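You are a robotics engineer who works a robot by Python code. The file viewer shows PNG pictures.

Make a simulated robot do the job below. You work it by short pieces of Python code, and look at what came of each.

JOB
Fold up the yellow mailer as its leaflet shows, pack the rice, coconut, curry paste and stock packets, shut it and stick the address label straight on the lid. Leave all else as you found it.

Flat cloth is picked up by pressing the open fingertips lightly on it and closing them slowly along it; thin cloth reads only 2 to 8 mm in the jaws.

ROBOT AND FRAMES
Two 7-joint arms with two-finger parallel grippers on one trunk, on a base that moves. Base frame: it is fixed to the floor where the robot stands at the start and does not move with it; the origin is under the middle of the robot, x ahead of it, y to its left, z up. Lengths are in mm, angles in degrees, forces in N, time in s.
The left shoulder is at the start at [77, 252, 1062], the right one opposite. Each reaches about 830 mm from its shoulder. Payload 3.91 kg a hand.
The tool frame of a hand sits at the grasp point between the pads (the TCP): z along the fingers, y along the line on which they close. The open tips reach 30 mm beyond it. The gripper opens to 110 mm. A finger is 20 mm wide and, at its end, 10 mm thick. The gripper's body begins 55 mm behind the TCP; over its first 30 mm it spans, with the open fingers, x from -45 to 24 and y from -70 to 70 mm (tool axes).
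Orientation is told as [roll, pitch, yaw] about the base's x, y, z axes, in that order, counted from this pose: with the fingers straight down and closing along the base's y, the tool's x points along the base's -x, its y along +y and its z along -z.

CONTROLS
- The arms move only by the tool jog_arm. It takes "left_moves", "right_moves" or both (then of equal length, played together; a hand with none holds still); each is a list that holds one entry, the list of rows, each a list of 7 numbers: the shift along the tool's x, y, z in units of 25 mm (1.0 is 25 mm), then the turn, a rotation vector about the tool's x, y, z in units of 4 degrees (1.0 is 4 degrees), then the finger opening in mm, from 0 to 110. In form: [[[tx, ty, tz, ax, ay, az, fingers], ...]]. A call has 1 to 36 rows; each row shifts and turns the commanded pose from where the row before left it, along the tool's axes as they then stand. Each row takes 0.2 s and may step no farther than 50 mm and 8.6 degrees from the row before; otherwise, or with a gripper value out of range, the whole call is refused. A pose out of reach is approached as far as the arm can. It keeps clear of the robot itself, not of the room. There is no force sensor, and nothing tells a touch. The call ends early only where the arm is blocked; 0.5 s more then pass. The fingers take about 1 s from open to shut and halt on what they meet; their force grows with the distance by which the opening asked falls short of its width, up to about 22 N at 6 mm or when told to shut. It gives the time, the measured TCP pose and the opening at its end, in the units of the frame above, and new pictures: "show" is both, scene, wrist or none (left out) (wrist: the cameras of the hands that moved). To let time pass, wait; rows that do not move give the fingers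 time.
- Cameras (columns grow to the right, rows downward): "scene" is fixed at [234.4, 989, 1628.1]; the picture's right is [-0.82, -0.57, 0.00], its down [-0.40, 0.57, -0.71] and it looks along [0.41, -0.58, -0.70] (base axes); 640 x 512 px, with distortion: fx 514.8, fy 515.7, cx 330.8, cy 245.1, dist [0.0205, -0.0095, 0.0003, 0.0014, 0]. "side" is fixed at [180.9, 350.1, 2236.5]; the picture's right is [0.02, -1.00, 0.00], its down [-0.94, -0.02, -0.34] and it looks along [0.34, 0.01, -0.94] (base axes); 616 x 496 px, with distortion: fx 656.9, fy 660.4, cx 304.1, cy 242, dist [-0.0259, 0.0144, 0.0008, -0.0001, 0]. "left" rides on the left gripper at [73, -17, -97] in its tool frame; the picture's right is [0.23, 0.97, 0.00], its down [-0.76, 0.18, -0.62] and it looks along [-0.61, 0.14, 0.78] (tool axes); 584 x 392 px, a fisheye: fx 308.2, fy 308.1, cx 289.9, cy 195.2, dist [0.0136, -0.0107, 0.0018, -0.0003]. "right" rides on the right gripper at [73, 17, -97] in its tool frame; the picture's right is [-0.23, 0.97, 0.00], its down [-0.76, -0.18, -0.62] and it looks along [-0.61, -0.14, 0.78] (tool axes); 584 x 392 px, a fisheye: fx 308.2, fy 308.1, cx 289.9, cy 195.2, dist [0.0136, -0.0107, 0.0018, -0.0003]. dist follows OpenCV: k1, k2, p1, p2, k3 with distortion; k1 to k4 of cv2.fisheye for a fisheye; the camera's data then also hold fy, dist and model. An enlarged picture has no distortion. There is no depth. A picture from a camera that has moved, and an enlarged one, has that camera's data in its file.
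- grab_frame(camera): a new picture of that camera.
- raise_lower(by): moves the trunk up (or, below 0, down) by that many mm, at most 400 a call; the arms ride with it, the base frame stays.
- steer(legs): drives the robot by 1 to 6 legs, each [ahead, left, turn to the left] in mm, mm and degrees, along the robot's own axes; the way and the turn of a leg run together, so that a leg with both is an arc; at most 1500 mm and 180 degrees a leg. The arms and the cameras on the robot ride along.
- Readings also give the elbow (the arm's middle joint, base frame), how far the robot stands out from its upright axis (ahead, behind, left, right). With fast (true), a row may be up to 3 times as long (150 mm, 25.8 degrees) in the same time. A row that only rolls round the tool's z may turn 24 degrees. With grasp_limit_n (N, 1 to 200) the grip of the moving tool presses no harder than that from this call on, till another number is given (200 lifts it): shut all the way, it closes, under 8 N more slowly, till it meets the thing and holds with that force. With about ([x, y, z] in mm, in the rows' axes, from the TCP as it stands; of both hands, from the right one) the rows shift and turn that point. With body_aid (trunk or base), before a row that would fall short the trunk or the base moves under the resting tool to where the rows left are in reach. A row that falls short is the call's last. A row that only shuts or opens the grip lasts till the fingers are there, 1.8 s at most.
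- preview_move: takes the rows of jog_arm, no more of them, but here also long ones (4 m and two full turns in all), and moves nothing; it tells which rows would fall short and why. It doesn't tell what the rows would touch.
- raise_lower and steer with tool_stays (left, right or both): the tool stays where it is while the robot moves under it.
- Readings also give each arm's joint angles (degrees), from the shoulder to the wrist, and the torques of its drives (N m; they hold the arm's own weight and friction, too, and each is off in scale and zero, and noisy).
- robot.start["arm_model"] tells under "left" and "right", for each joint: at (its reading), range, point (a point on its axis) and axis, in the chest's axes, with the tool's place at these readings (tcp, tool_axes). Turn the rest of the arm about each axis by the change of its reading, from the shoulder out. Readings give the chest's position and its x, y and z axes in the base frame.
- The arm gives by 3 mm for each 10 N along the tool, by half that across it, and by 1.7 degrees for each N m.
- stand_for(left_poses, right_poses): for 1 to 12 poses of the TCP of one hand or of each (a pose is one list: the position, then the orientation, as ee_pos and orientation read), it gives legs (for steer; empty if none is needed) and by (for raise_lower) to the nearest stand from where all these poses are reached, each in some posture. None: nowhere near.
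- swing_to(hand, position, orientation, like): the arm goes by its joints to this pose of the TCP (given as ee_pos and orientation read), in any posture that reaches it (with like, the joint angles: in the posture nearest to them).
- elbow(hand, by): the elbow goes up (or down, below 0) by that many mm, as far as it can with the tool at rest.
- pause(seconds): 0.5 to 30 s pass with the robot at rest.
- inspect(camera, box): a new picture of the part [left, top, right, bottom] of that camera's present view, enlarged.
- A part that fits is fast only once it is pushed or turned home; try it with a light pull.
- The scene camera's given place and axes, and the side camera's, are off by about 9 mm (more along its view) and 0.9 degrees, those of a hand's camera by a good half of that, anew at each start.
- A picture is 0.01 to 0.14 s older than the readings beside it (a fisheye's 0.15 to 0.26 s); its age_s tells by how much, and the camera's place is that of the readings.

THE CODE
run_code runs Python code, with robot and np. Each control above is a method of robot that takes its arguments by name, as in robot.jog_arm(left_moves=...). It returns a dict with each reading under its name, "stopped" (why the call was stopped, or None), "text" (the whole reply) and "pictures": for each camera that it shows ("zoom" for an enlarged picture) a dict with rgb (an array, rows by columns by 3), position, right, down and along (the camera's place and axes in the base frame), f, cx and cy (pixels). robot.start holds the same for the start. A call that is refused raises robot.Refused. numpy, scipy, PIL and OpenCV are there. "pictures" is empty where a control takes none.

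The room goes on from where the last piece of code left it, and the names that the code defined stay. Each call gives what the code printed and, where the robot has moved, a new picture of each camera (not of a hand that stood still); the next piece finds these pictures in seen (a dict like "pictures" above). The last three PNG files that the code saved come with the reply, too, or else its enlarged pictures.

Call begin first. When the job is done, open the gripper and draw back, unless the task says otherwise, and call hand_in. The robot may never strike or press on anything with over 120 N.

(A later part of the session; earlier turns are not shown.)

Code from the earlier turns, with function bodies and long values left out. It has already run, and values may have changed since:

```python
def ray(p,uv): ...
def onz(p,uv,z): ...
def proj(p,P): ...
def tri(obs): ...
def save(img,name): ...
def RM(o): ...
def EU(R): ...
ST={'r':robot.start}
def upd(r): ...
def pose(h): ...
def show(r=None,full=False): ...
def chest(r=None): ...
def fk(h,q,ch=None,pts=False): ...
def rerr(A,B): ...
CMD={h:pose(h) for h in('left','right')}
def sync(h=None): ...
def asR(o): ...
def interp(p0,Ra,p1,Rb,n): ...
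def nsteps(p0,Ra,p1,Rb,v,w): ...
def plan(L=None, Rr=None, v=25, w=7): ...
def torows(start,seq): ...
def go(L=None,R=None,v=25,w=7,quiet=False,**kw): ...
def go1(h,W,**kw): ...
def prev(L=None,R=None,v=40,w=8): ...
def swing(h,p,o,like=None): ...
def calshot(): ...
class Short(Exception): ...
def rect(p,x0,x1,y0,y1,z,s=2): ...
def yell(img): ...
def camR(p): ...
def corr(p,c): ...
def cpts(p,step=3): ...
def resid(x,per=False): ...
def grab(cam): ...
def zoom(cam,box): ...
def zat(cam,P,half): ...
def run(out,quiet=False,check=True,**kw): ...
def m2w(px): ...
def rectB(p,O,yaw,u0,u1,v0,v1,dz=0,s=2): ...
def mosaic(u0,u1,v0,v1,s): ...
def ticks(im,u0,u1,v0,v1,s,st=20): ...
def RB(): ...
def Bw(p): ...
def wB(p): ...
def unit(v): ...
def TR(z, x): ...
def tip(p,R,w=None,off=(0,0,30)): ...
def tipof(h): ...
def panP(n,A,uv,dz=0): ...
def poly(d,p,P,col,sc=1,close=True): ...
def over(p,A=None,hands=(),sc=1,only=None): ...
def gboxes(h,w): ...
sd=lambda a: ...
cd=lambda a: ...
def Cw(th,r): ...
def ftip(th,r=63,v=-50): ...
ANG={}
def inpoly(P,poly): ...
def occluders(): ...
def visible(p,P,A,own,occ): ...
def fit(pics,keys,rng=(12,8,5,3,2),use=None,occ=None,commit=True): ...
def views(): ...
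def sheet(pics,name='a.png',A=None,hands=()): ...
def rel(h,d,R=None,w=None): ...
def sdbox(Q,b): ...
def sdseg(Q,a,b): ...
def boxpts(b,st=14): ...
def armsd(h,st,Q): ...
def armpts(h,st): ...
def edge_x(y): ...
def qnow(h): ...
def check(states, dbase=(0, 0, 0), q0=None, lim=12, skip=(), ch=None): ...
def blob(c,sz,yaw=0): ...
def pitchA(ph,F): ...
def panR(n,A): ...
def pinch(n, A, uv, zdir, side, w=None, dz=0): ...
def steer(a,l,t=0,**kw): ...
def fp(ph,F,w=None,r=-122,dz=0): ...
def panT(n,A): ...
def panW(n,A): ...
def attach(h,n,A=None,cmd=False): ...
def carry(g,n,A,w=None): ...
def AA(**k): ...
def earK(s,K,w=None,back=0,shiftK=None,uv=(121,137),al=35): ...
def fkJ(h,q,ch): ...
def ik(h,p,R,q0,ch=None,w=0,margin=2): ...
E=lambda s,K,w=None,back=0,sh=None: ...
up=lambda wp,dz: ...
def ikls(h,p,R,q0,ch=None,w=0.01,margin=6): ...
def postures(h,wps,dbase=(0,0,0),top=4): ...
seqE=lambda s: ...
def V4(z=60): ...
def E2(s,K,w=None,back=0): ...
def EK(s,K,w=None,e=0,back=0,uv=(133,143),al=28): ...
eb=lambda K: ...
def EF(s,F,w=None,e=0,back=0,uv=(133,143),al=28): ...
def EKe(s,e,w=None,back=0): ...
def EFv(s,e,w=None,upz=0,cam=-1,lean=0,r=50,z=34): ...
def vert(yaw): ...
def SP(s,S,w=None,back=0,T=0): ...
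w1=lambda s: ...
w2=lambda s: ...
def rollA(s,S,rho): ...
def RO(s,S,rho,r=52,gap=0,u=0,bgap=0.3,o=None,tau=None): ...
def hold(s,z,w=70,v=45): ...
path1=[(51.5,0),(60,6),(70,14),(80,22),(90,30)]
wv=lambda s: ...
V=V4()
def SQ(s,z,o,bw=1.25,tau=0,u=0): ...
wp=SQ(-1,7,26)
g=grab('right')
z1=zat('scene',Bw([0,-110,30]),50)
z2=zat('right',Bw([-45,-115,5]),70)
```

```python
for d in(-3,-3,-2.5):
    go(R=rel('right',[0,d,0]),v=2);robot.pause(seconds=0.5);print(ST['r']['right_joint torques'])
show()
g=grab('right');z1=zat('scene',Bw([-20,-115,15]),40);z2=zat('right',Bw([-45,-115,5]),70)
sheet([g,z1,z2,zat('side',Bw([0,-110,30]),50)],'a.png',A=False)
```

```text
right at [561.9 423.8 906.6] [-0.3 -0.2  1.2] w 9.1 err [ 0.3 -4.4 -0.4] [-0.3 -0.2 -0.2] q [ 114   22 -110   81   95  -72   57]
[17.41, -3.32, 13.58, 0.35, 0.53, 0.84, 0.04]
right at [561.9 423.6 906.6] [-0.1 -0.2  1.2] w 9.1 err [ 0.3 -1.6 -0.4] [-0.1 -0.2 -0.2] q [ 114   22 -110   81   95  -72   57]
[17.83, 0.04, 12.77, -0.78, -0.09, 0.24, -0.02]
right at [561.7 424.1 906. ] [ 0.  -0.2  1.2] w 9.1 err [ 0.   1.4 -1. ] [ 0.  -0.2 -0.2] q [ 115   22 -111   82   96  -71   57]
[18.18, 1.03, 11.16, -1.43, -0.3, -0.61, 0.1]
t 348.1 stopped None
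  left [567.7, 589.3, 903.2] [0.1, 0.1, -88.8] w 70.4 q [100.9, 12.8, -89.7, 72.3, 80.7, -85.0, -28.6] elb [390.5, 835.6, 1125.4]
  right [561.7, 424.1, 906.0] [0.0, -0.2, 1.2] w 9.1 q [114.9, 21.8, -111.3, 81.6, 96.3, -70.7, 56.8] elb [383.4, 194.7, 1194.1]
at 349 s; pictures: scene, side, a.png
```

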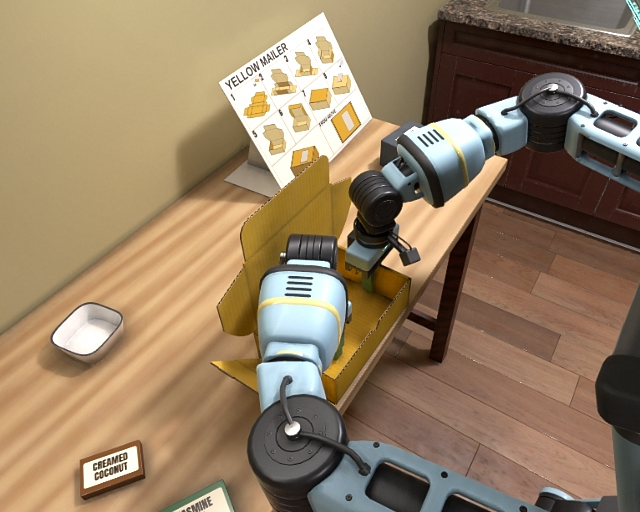

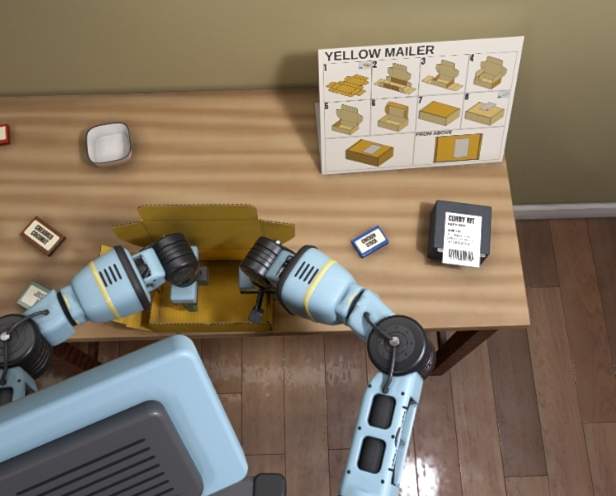

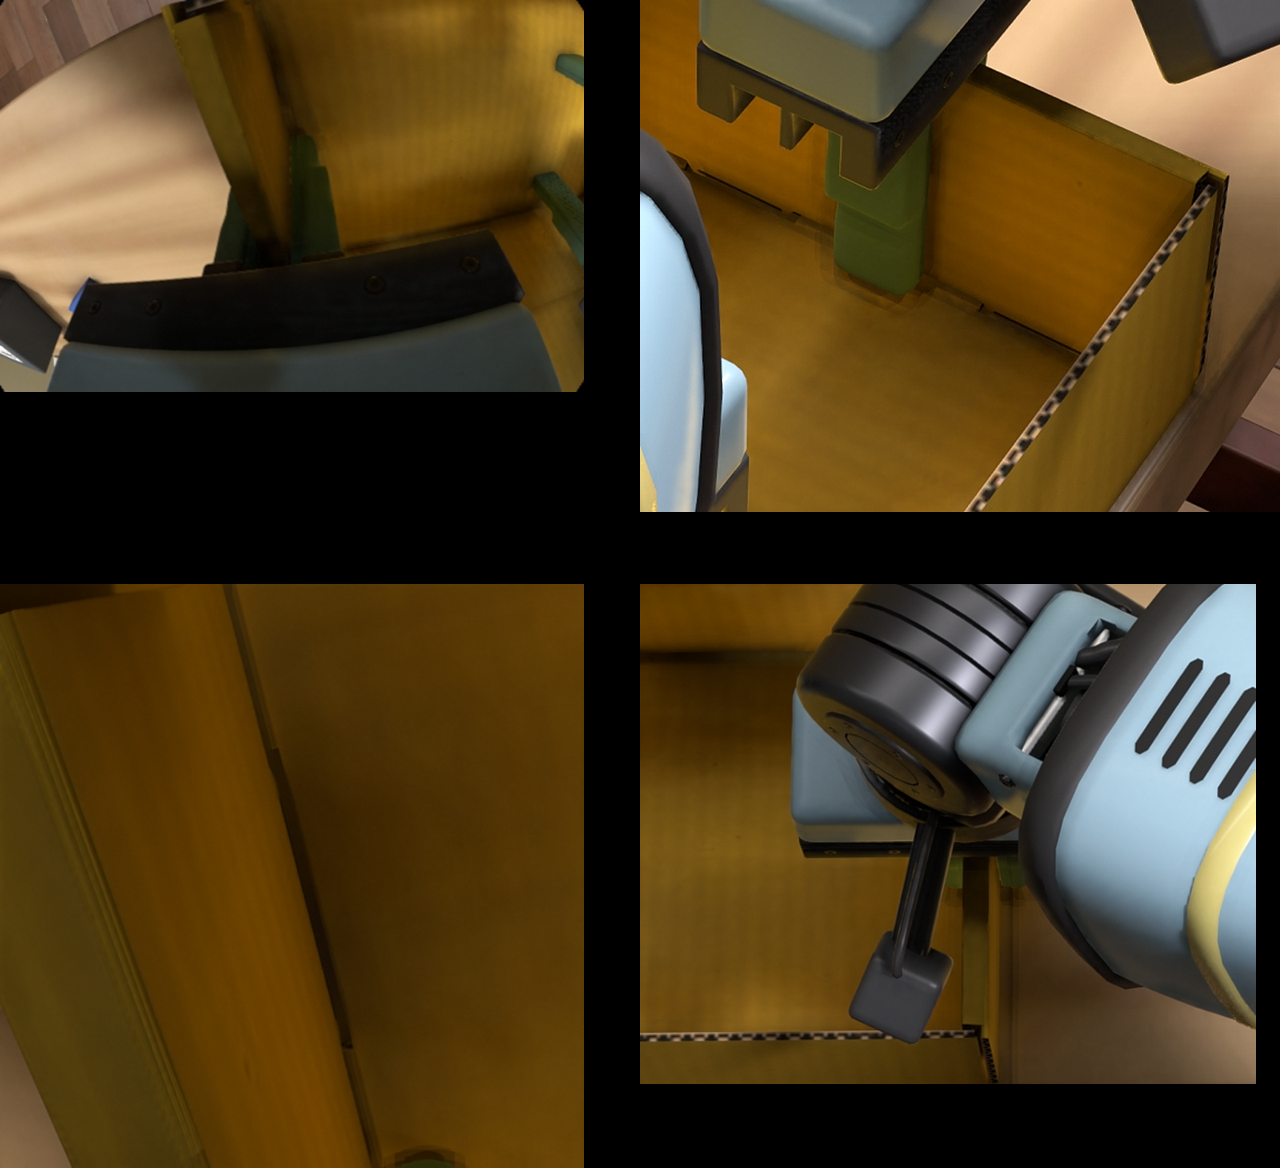

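```python
go(R=rel('right',[0,1.2,0]),v=2,grasp_limit_n=8);robot.pause(seconds=1)
go(R=rel('right',[0,0,-4]),v=1);robot.pause(seconds=0.5)
z0=zat('scene',Bw([-20,-115,15]),40)
for o in(12,16): go(R=(None,None,o),grasp_limit_n=200);robot.pause(seconds=0.5)
g=grab('right');z1=zat('scene',Bw([-20,-115,15]),40);z2=zat('right',Bw([-45,-115,5]),70)
sheet([z0,z1,g,z2],'a.png',A=False)
```

```text
right at [561.6 424.1 906. ] [ 0.  -0.2  1.2] w 9.2 err [-0.1  0.2 -1. ] [ 0.  -0.2 -0.2] q [ 115   22 -111   82   96  -71   57]
right at [561.5 423.4 906. ] [ 0.  -0.2  1.2] w 9.4 err [-0.2 -0.5  3. ] [ 0.  -0.2 -0.2] q [ 115   22 -111   82   96  -71   57]
right at [560.  424.4 904.5] [ 0.2 -0.2  1.3] w 12.8 err [-1.7  0.5  1.5] [ 0.2 -0.2 -0.1] q [ 115   22 -111   82   96  -70   57]
right at [561.9 422.7 903.2] [-0.1  0.2  1.4] w 15.5 err [ 0.2 -1.2  0.2] [-0.1  0.2  0. ] q [ 114   22 -111   81   96  -71   56]
at 354 s; pictures: scene, right, side, a.png
```

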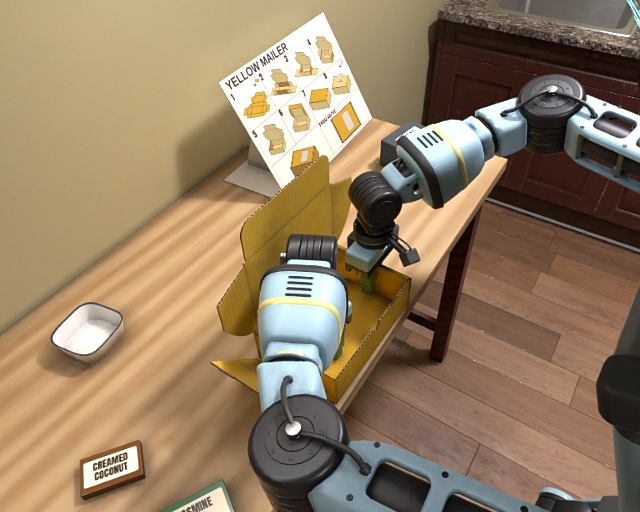

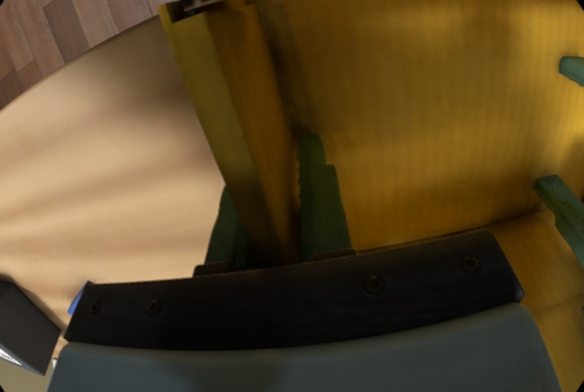

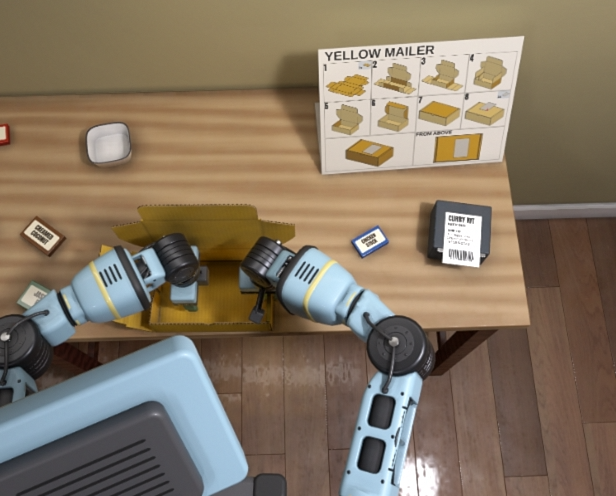

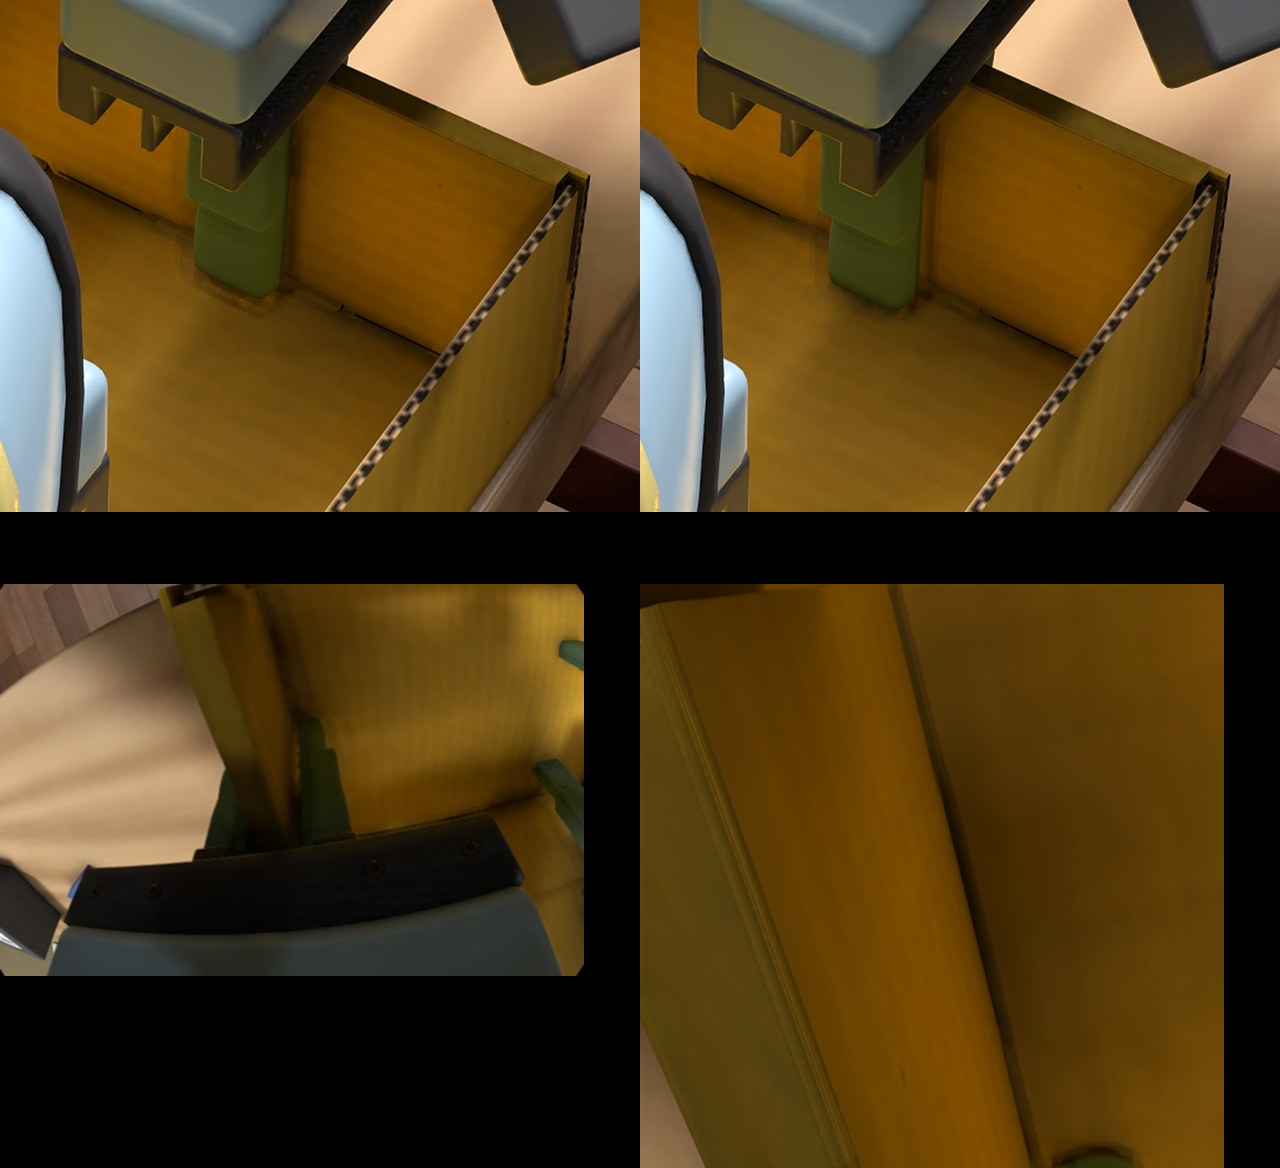

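```python
go(R=rel('right',[0,0,4],None,30),v=2);robot.pause(seconds=1)
go(R=rel('right',[0,0,90],None,40),v=12);robot.pause(seconds=1)
ANG.update(rollA(-1,90,180))
g=grab('right');z1=zat('scene',Bw([0,-115,35]),50);z2=zat('right',Bw([-20,-115,20]),90)
sheet([z1,zat('side',Bw([0,-110,30]),55),g,z2],'a.png',A=False)
```

```text
right at [561.6 423.8 907.1] [-0.1  0.2  1.4] w 30.5 err [-0.1 -0.1  0.1] [-0.1  0.2  0. ] q [ 115   22 -111   82   96  -71   56]
right at [561.3 424.4 996.7] [-0.  -0.1  1.3] w 39.5 err [-0.4  0.5 -0.3] [ 0.  -0.1 -0.1] q [ 122   24 -107   84  101  -79   56]
at 359 s; pictures: scene, right, side, a.png
```

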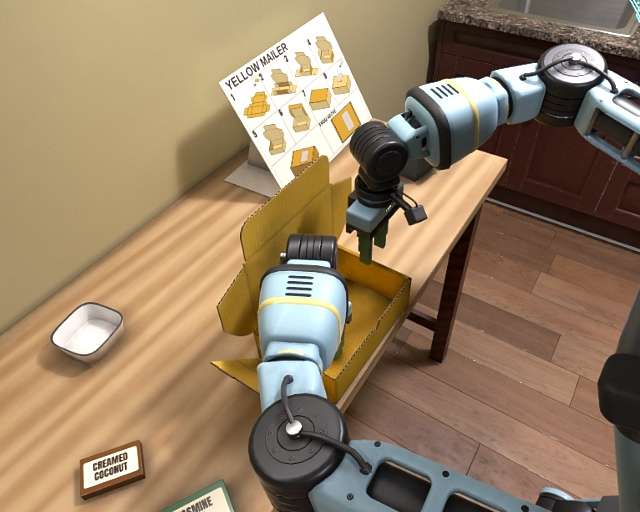

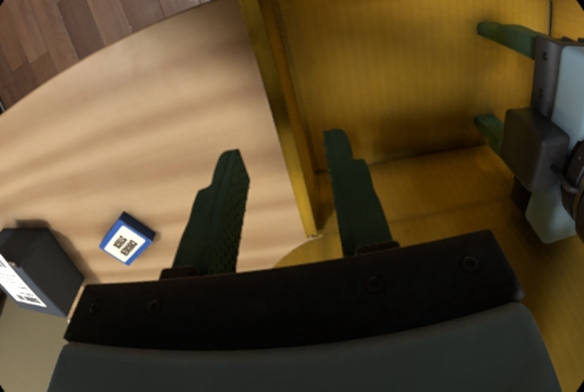

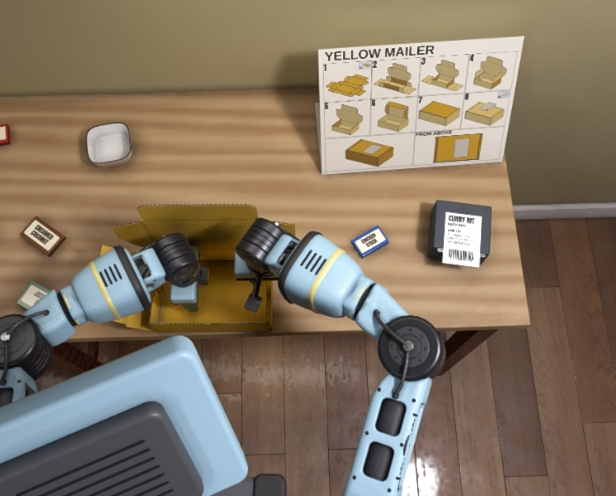

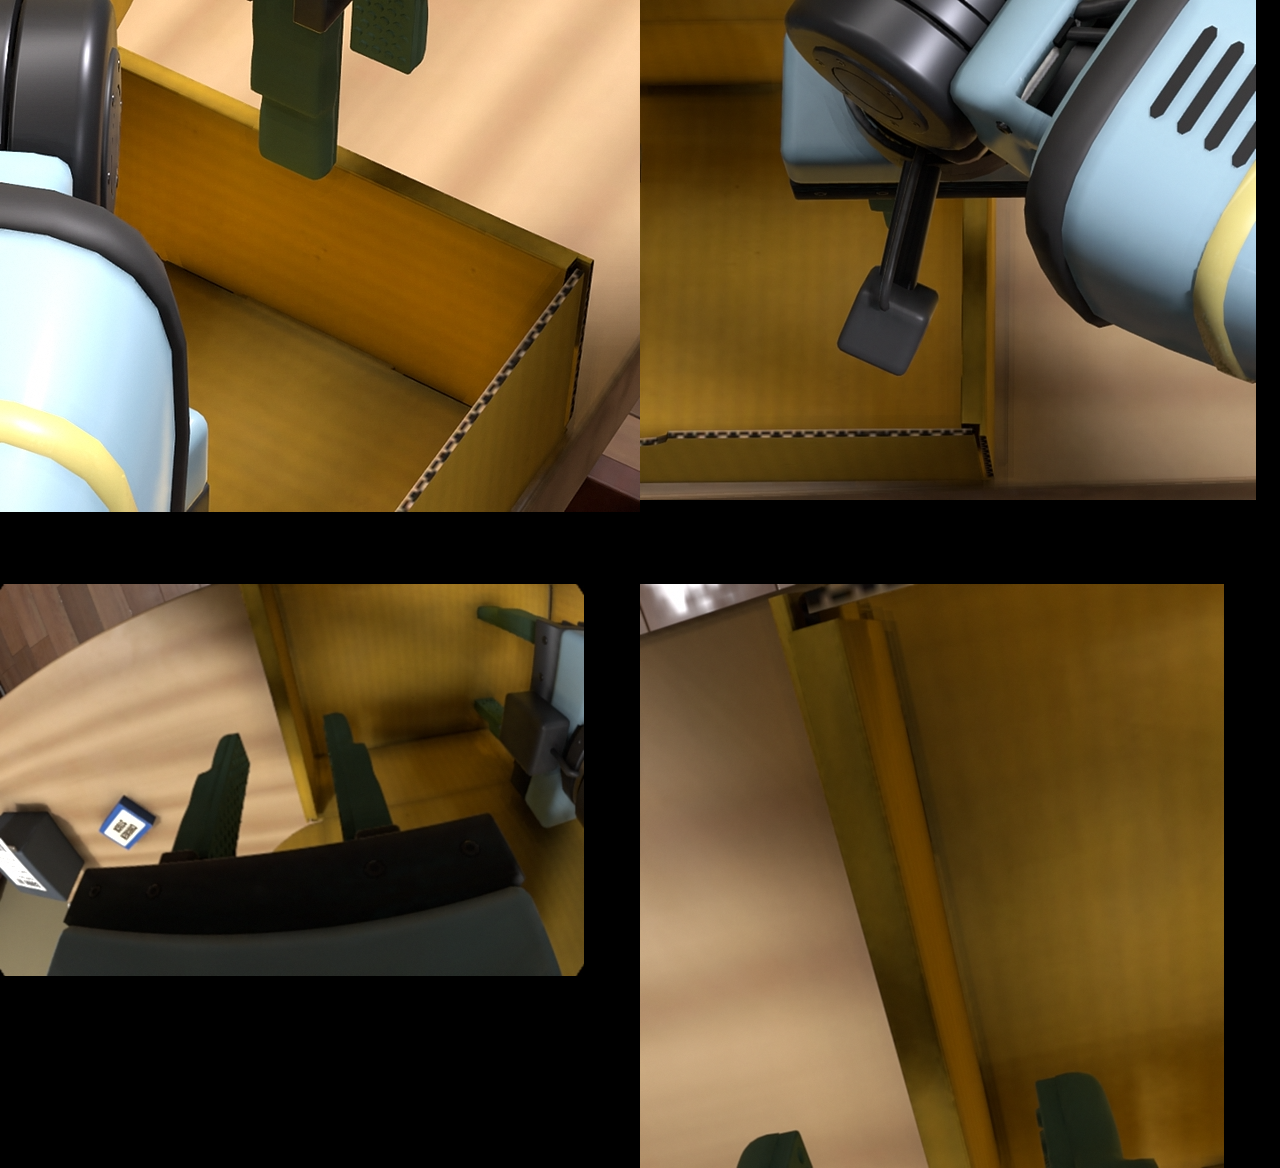

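```python
RD=TR([0,0,-1],[-1,0,0])
go(R=tip([0,-116,90],RD,0));go(R=(None,None,0),quiet=True)
for z in(78,75,72,69): go(R=tip([0,-116,z],RD),v=3,quiet=True);print(z,tipof('right'))
z1=zat('scene',Bw([0,-115,35]),50)
go(R=tip([0,-116,130],RD),v=15,quiet=True)
z2=zat('scene',Bw([0,-115,35]),50)
go(L=hold(1,150),R=tip([-30,-200,160],RD,70),v=20)
go(L=[tip([-30,230,190],TR([0,0,-1],[-1,0.7,0]),30),RO(1,51.5,0,gap=70)],R=[tip([-10,-150,150],TR([0,0,-1],[-0.3,-1,0])),hold(-1,130)],v=20)
V=V4();fit(V,['x','y','yaw','SL','SR','K','F']);sheet(V,'b.png');sheet([z1,z2],'a.png',False)
```

```text
right at [561.8 426.  989.6] [-0.  -0.2  1.3] w 0.0 err [ 0.2 -0.9 -0.4] [ 0.  -0.2 -0.1] q [ 121   23 -107   84  101  -78   56]
78 [  -0.  -117.6   77. ]
75 [  -0.  -117.8   76.8]
72 [   0.1 -117.2   76.8]
69 [   0.2 -117.1   76.5]
left at [ 564.8  587.6 1048.8] [  0.1   0.1 -88.6] w 70.4 err [-0.9 -0.5 -1.2] [ 0.1 -0.1  0. ] q [113  13 -83  75  90 -98 -27]
right at [ 533.2  342.  1058.2] [-0.3 -0.2  1.3] w 70.0 err [-0.4 -0.3 -1.8] [-0.3 -0.2 -0.1] q [ 131   38 -106   95  104  -85   53]
left at [551.5 845.3 925.9] [-57.8  -0.2   1.8] w 30.1 err [-0.1  1.  -0.7] [ 0.1 -0.2  0.4] q [ 78  56 -66  74 133 -71   1]
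right at [ 569.5  496.9 1029.2] [ 0.1  0.2 91.1] w 70.0 err [ 1.6 -1.2 -0.8] [-0.2  0.1 -0.3] q [121  12 -99  74 101 -86 -31]
fit {'x': 559.4, 'y': 543.4, 'yaw': 1.2, 'SL': 51.9, 'SR': 89.7, 'K': 89.7, 'F': 90.7} n [83, 463, 153, 342] med 0.37
at 371 s; pictures: scene, right, left, side, b.png, a.png
```

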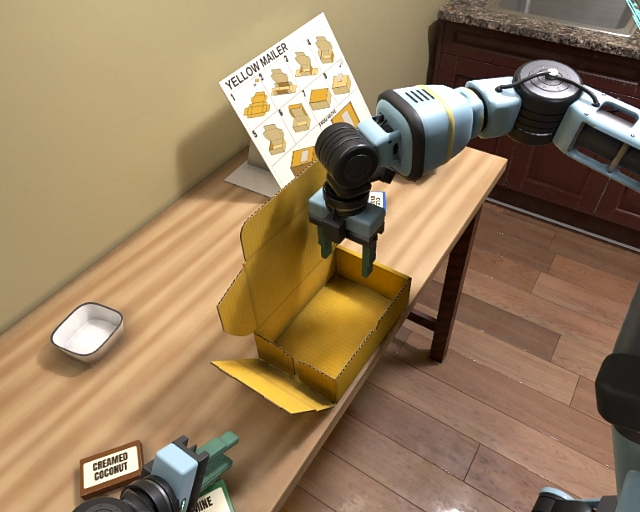

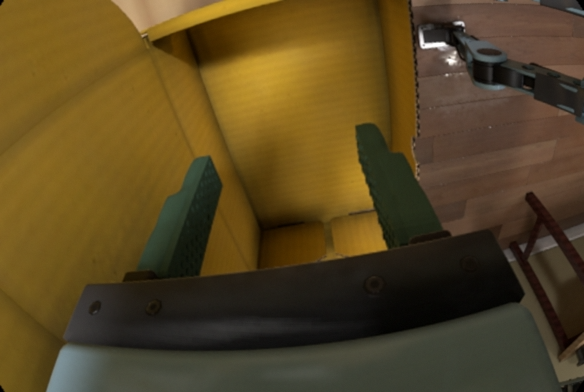

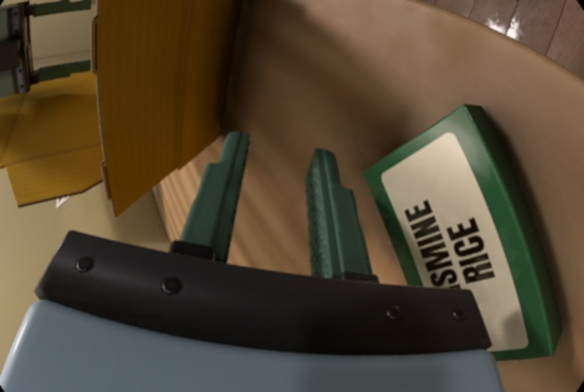

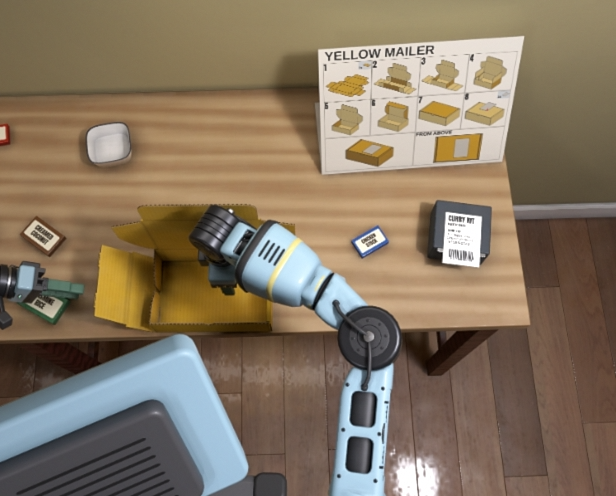

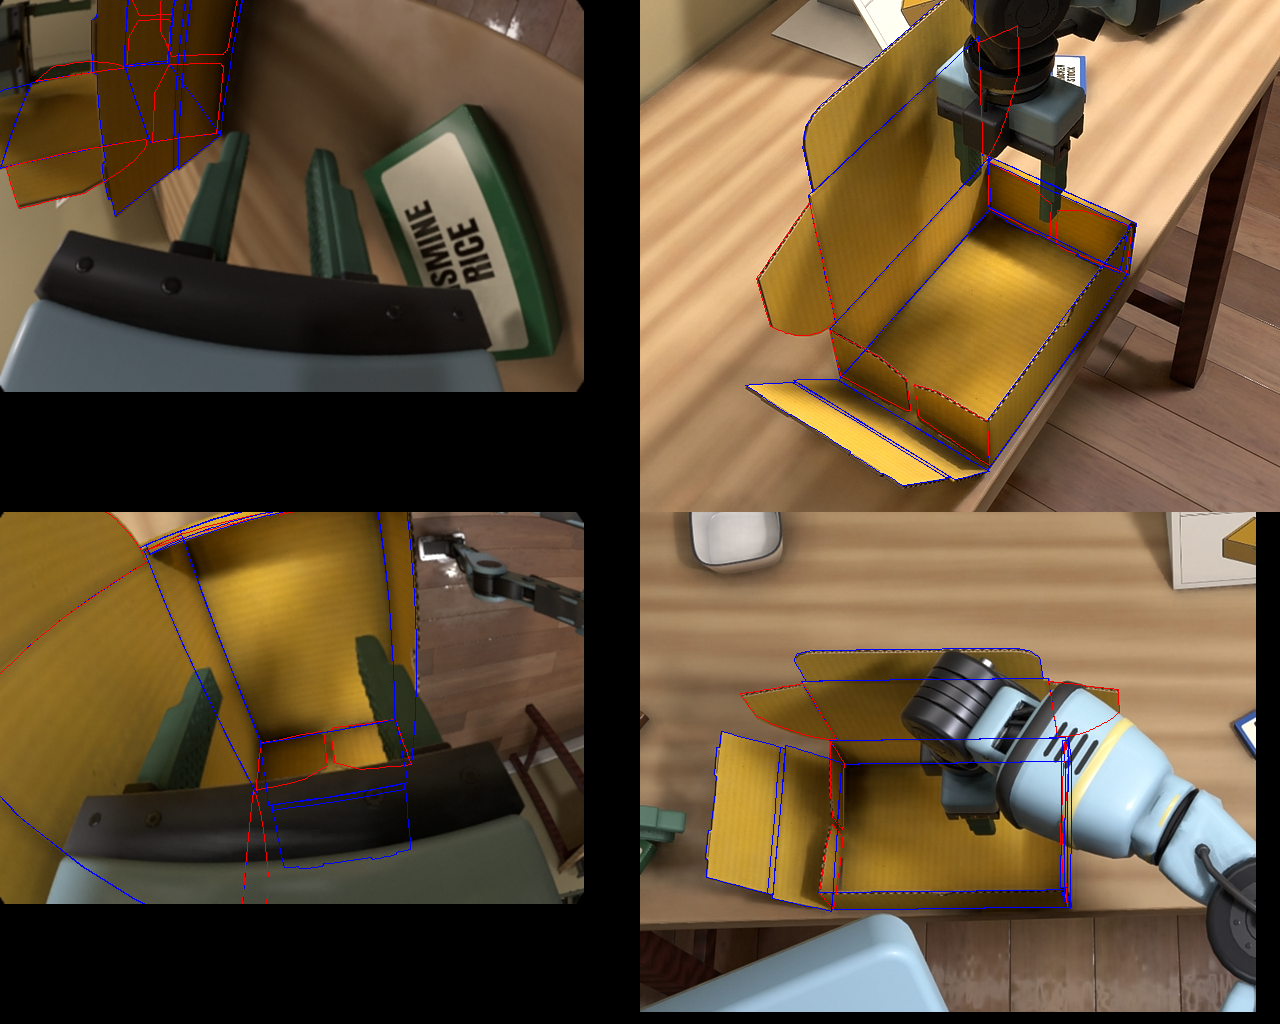

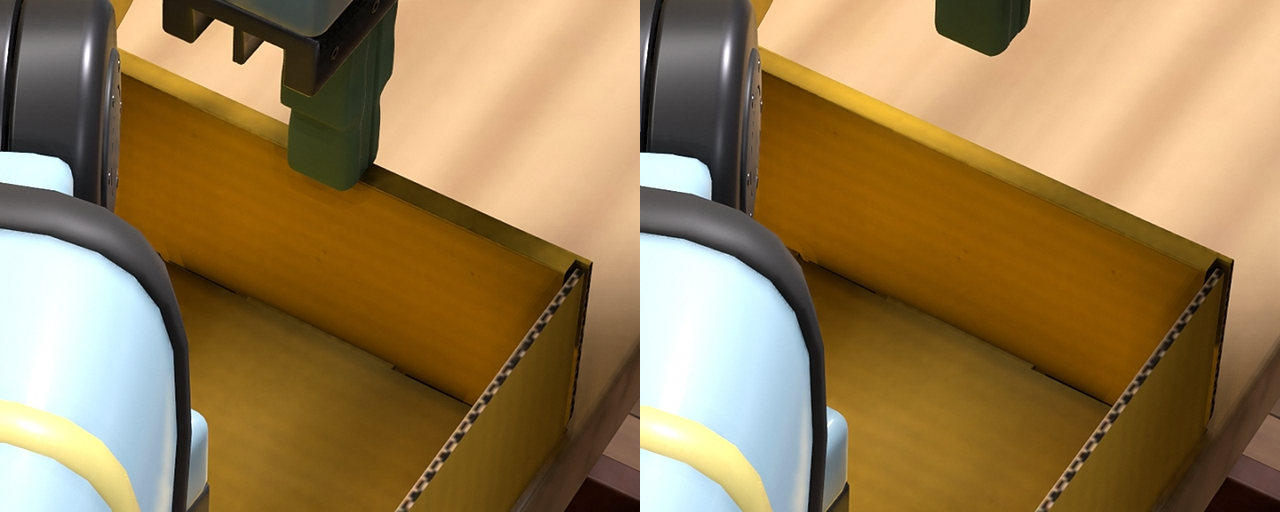

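```python
check([('now',ANG,CMD['left'],hold(-1,20))])
go(R=hold(-1,20),L=RO(1,51.5,0,gap=25),v=15)
go(R=hold(-1,-4),L=RO(1,51.5,0,gap=2),v=6)
go(L=[RO(1,*a) for a in path1+[(90,r_) for r_ in range(40,91,10)]],v=6,w=3)
ANG.update(rollA(1,90,88))
V=V4();fit(V,['x','y','yaw','SL','TL','IL','K','F']);sheet(V,'b.png')
```

```text
now l[77, 56, -64, 73, 132, -72, 2] r[110, 11, -102, 72, 93, -78, -31] l.tip+/rice:-1 l.fin+/rice:-1 l.body/rice:3
left at [554.5 810.9 953.4] [-57.8  -0.3   1.3] w 30.1 err [ 0.8  1.3 -1.2] [ 0.1 -0.3  0.1] q [ 82  56 -68  79 132 -68   7]
right at [569.5 500.3 917.1] [-0.   0.2 91.1] w 70.0 err [ 1.1  1.7 -2.9] [-0.2 -0.  -0.1] q [ 111   11 -104   72   94  -77  -31]
left at [553.3 790.4 968. ] [-57.6  -0.3   1.3] w 30.1 err [-0.8 -1.2 -0.9] [ 0.3 -0.3  0.1] q [ 84  55 -68  82 131 -66  11]
right at [568.4 499.7 902.3] [ 0.   0.  91.2] w 69.9 err [0.  1.1 6.3] [ 0.  0. -0.] q [ 110   11 -104   71   93  -76  -31]
left at [556.7 658.4 957.2] [-35.   -0.3   1.1] w 66.4 err [-0.2 -0.2  0.5] [ 0.  -0.3 -0.1] q [ 99  40 -84  90 105 -61  44]
fit {'x': 559.1, 'y': 543.8, 'yaw': 1.2, 'SL': 89.5, 'TL': 11.0, 'IL': 73.6, 'K': 89.6, 'F': 91.3} n [66, 247, 61, 249] med 0.32
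at 383 s; pictures: scene, right, left, side, b.png
```

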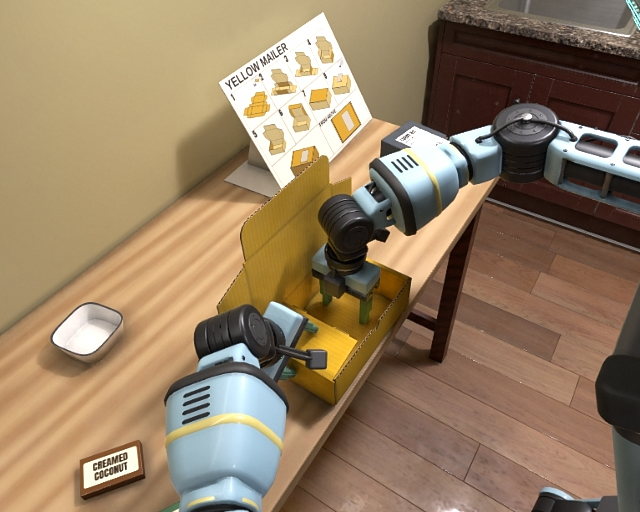

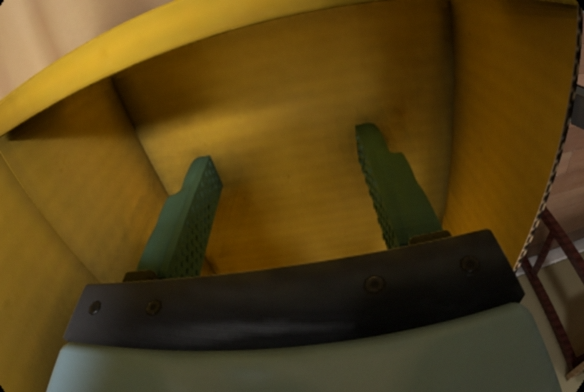

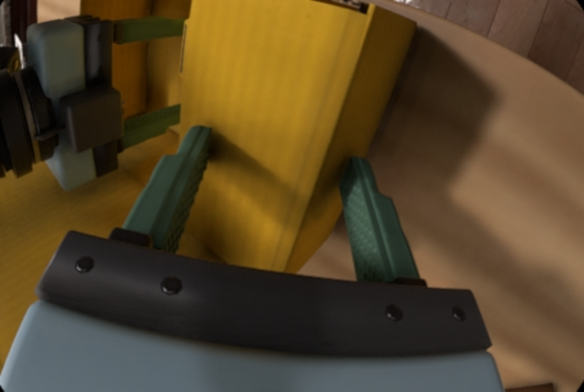

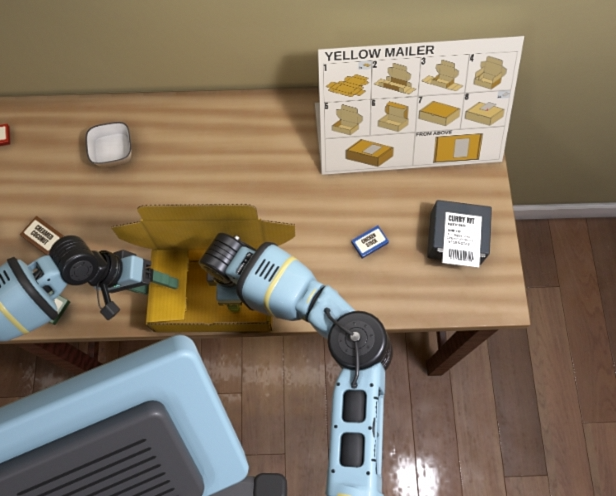

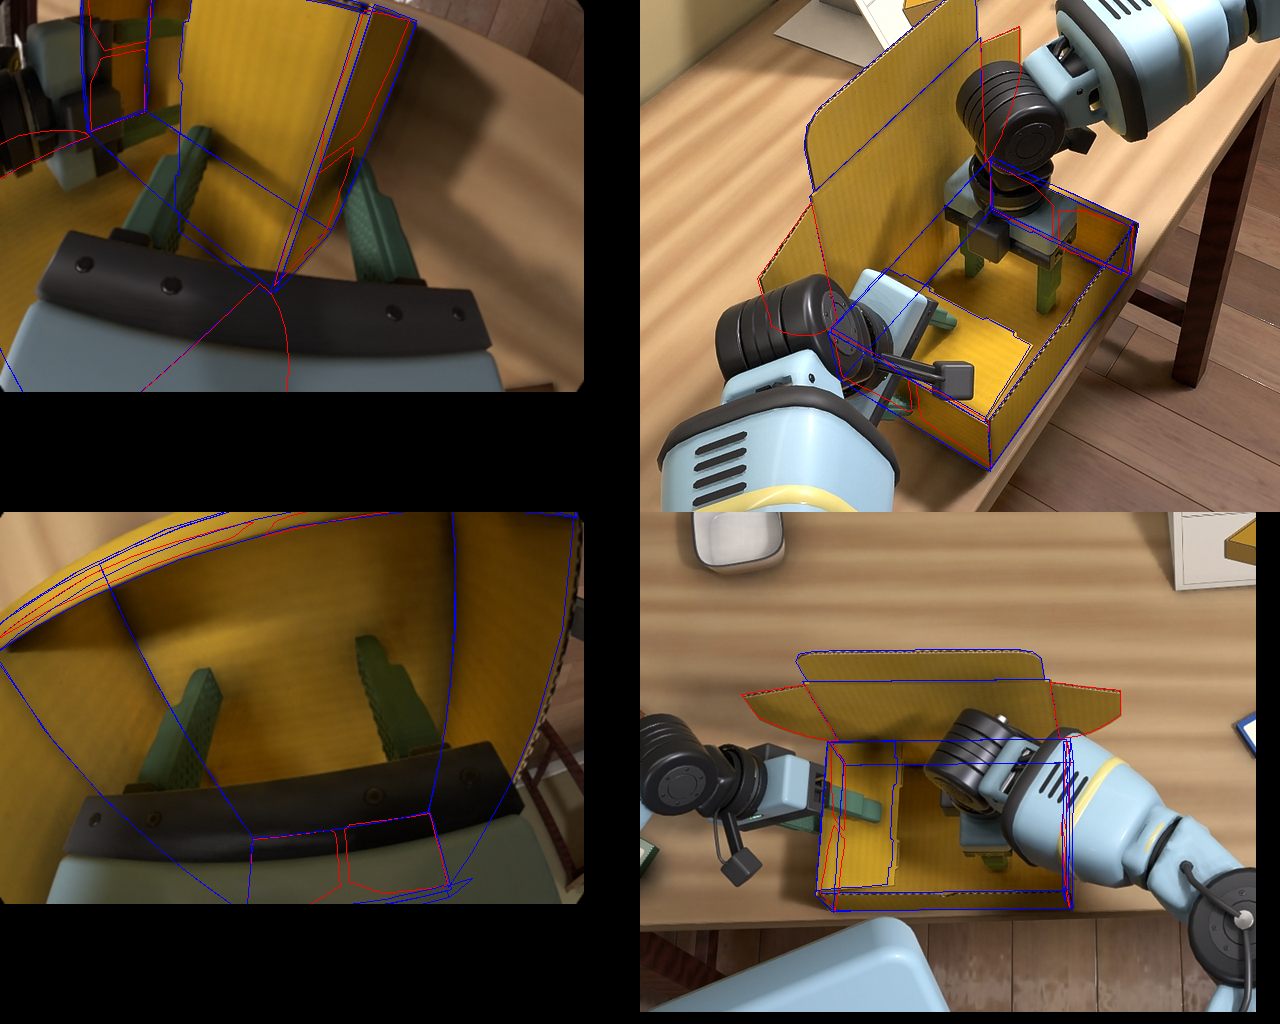

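```python
go(L=[RO(1,90,r_) for r_ in (102,112,122,131,140,150)],v=14,w=7)
go(L=[SQ(1,22,39,tau=4),SQ(1,14,42,tau=1),SQ(1,7,45)],v=9,w=7)
go(L=[SQ(1,7,36),SQ(1,7,29)],v=14)
for o in(24,17,10):
    wp=SQ(1,7,o);go(L=(wp[0],wp[1],0),v=10);robot.pause(seconds=0.6)
    if ST['r']['left_gripper_width']>o+9: break
show()
g=grab('left');z1=zat('scene',Bw([0,110,30]),60);z2=zat('left',Bw([-45,115,5]),70)
sheet([g,z1,z2,zat('side',Bw([0,110,30]),50)],'a.png',A=False)
```

```text
left at [557.3 656.  931.4] [-8.9 -0.1  1.4] w 35.0 err [ 0.5 -0.4  0.4] [-0.  -0.1  0.2] q [108  29 -96  86  92 -74  58]
left at [557.5 646.6 906.4] [ 0.  -0.3  1.2] w 45.7 err [ 0.5  0.6 -0.6] [ 0.  -0.3  0. ] q [ 108   22 -100   82   88  -78   62]
left at [558.6 652.5 905.6] [-0.5 -0.3  1.2] w 30.7 err [ 1.8 -1.5 -1.4] [-0.5 -0.3  0. ] q [107  24 -99  83  88 -78  61]
left at [558.5 659.7 909.1] [-0.4 -0.3  1.2] w 17.3 err [1.7 3.2 2.1] [-0.4 -0.3  0. ] q [107  24 -99  83  88 -78  61]
left at [558.2 664.1 908.2] [ 0.2 -0.2  1.3] w 9.0 err [1.5 4.1 1.2] [ 0.2 -0.2  0.1] q [ 108   25 -100   83   88  -78   61]
left at [558.2 664.2 908.2] [-0.  -0.2  1.3] w 9.0 err [1.6 0.7 1.2] [ 0.  -0.2  0.1] q [ 108   25 -100   83   88  -78   61]
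t 391.1 stopped None
  left [558.2, 664.2, 908.2] [0.0, -0.2, 1.3] w 9.0 q [108.2, 24.9, -100.3, 83.4, 88.2, -78.0, 60.6] elb [382.0, 908.4, 1160.9]
  right [568.6, 499.6, 902.3] [0.0, 0.0, 91.1] w 69.9 q [109.7, 10.7, -104.3, 70.9, 93.1, -75.6, -31.3] elb [396.2, 256.5, 1166.4]
at 392 s; pictures: scene, left, side, a.png
```

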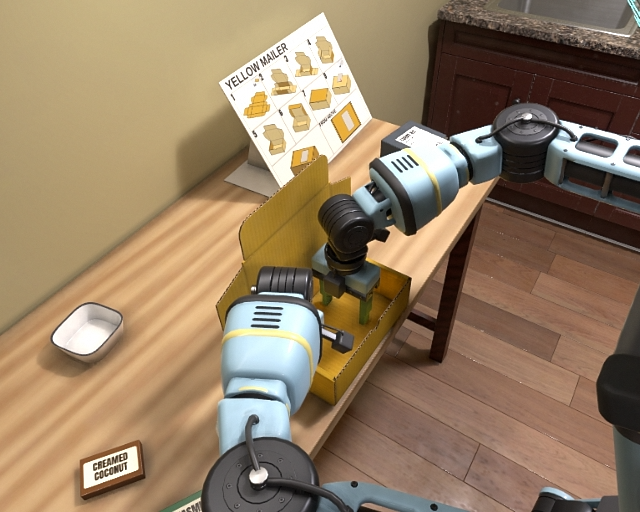

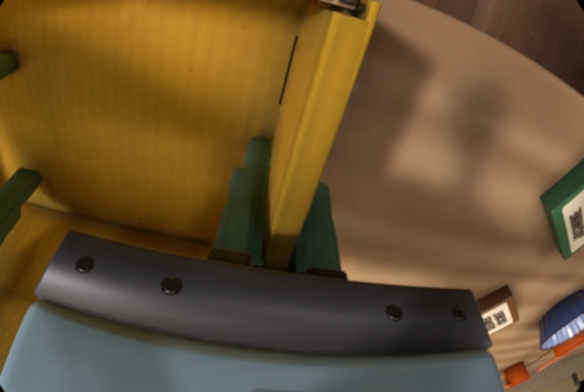

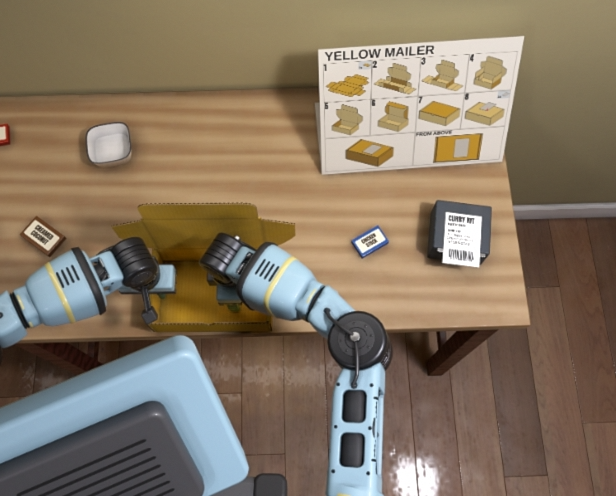

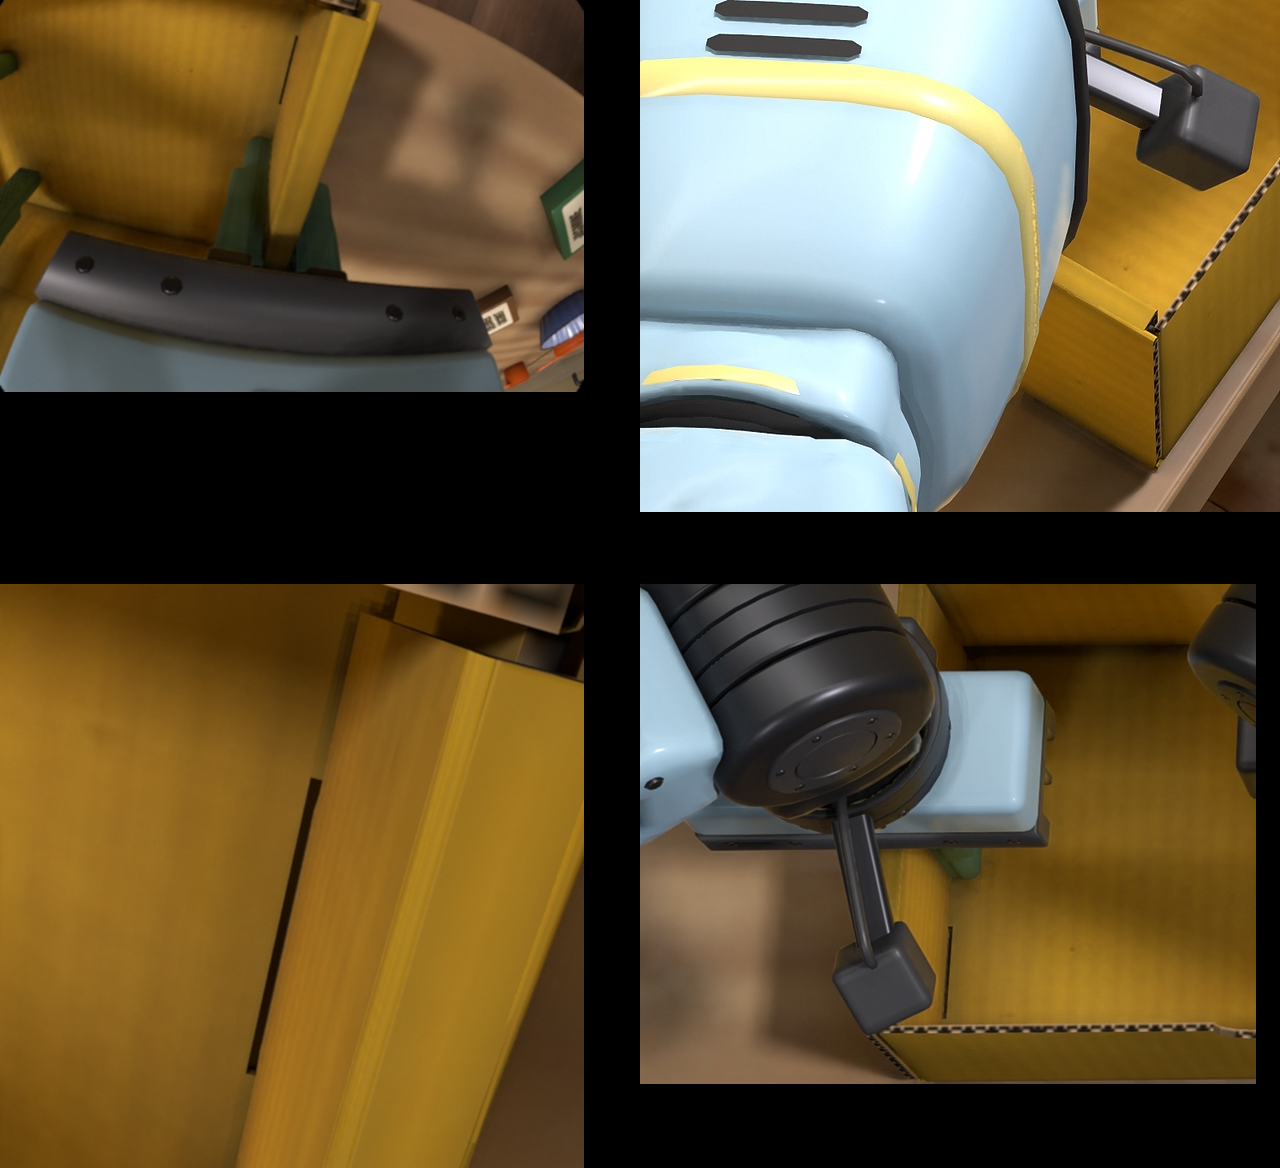

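```python
go(L=(None,None,0),grasp_limit_n=8,quiet=True);robot.pause(seconds=0.8)
go(L=rel('left',[0,0,-3]),v=1,quiet=True)
for o in(12,16): go(L=(None,None,o),grasp_limit_n=200,quiet=True);robot.pause(seconds=0.5)
go(L=rel('left',[0,0,3],None,30),v=2,quiet=True)
go(L=rel('left',[0,0,88],None,36),v=12,quiet=True)
go(L=tip([0,116,90],RD,0),quiet=True);go(L=(None,None,0),quiet=True)
for z in(78,75,72,69): go(L=tip([0,116,z],RD),v=3,quiet=True);print(z,tipof('left'))
go(L=tip([0,116,130],RD),R=hold(-1,130),v=15,quiet=True)
go(L=([500,900,1080],[0,0,0],100),R=([480,230,1080],[0,0,20],100))
ANG.update(rollA(1,90,180));ANG.update(rollA(-1,90,180));ANG.update({'eFL':90,'eFR':90,'eKL':90,'eKR':90})
V=V4();fit(V,['x','y','yaw','SL','SR','K','F','lid']);sheet(V,'b.png')
sheet([zat('side',Bw([0,0,40]),80),zat('scene',Bw([0,0,60]),100)],'a.png',False)
```

```text
78 [ -1.2 116.4  76.7]
75 [ -1.3 116.2  76.4]
72 [ -0.7 115.   76.5]
69 [ -0.7 114.9  76. ]
left at [ 499.9  901.1 1079.1] [0.1 0.  0.5] w 100.0 err [-0.1  1.1 -0.9] [0.1 0.  0.5] q [124  61 -94 100  97 -97  40]
right at [ 481.   229.2 1080.7] [-0.1  0.1 20. ] w 100.0 err [ 1.  -0.8  0.7] [-0.1  0.1  0. ] q [ 132   58 -103  106  102  -92   27]
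fit {'x': 559.3, 'y': 543.1, 'yaw': 1.2, 'SL': 89.1, 'SR': 89.6, 'K': 89.6, 'F': 91.0, 'lid': -1.2} n [145, 430, 205, 452] med 0.45
at 409 s; pictures: scene, right, left, side, b.png, a.png
```

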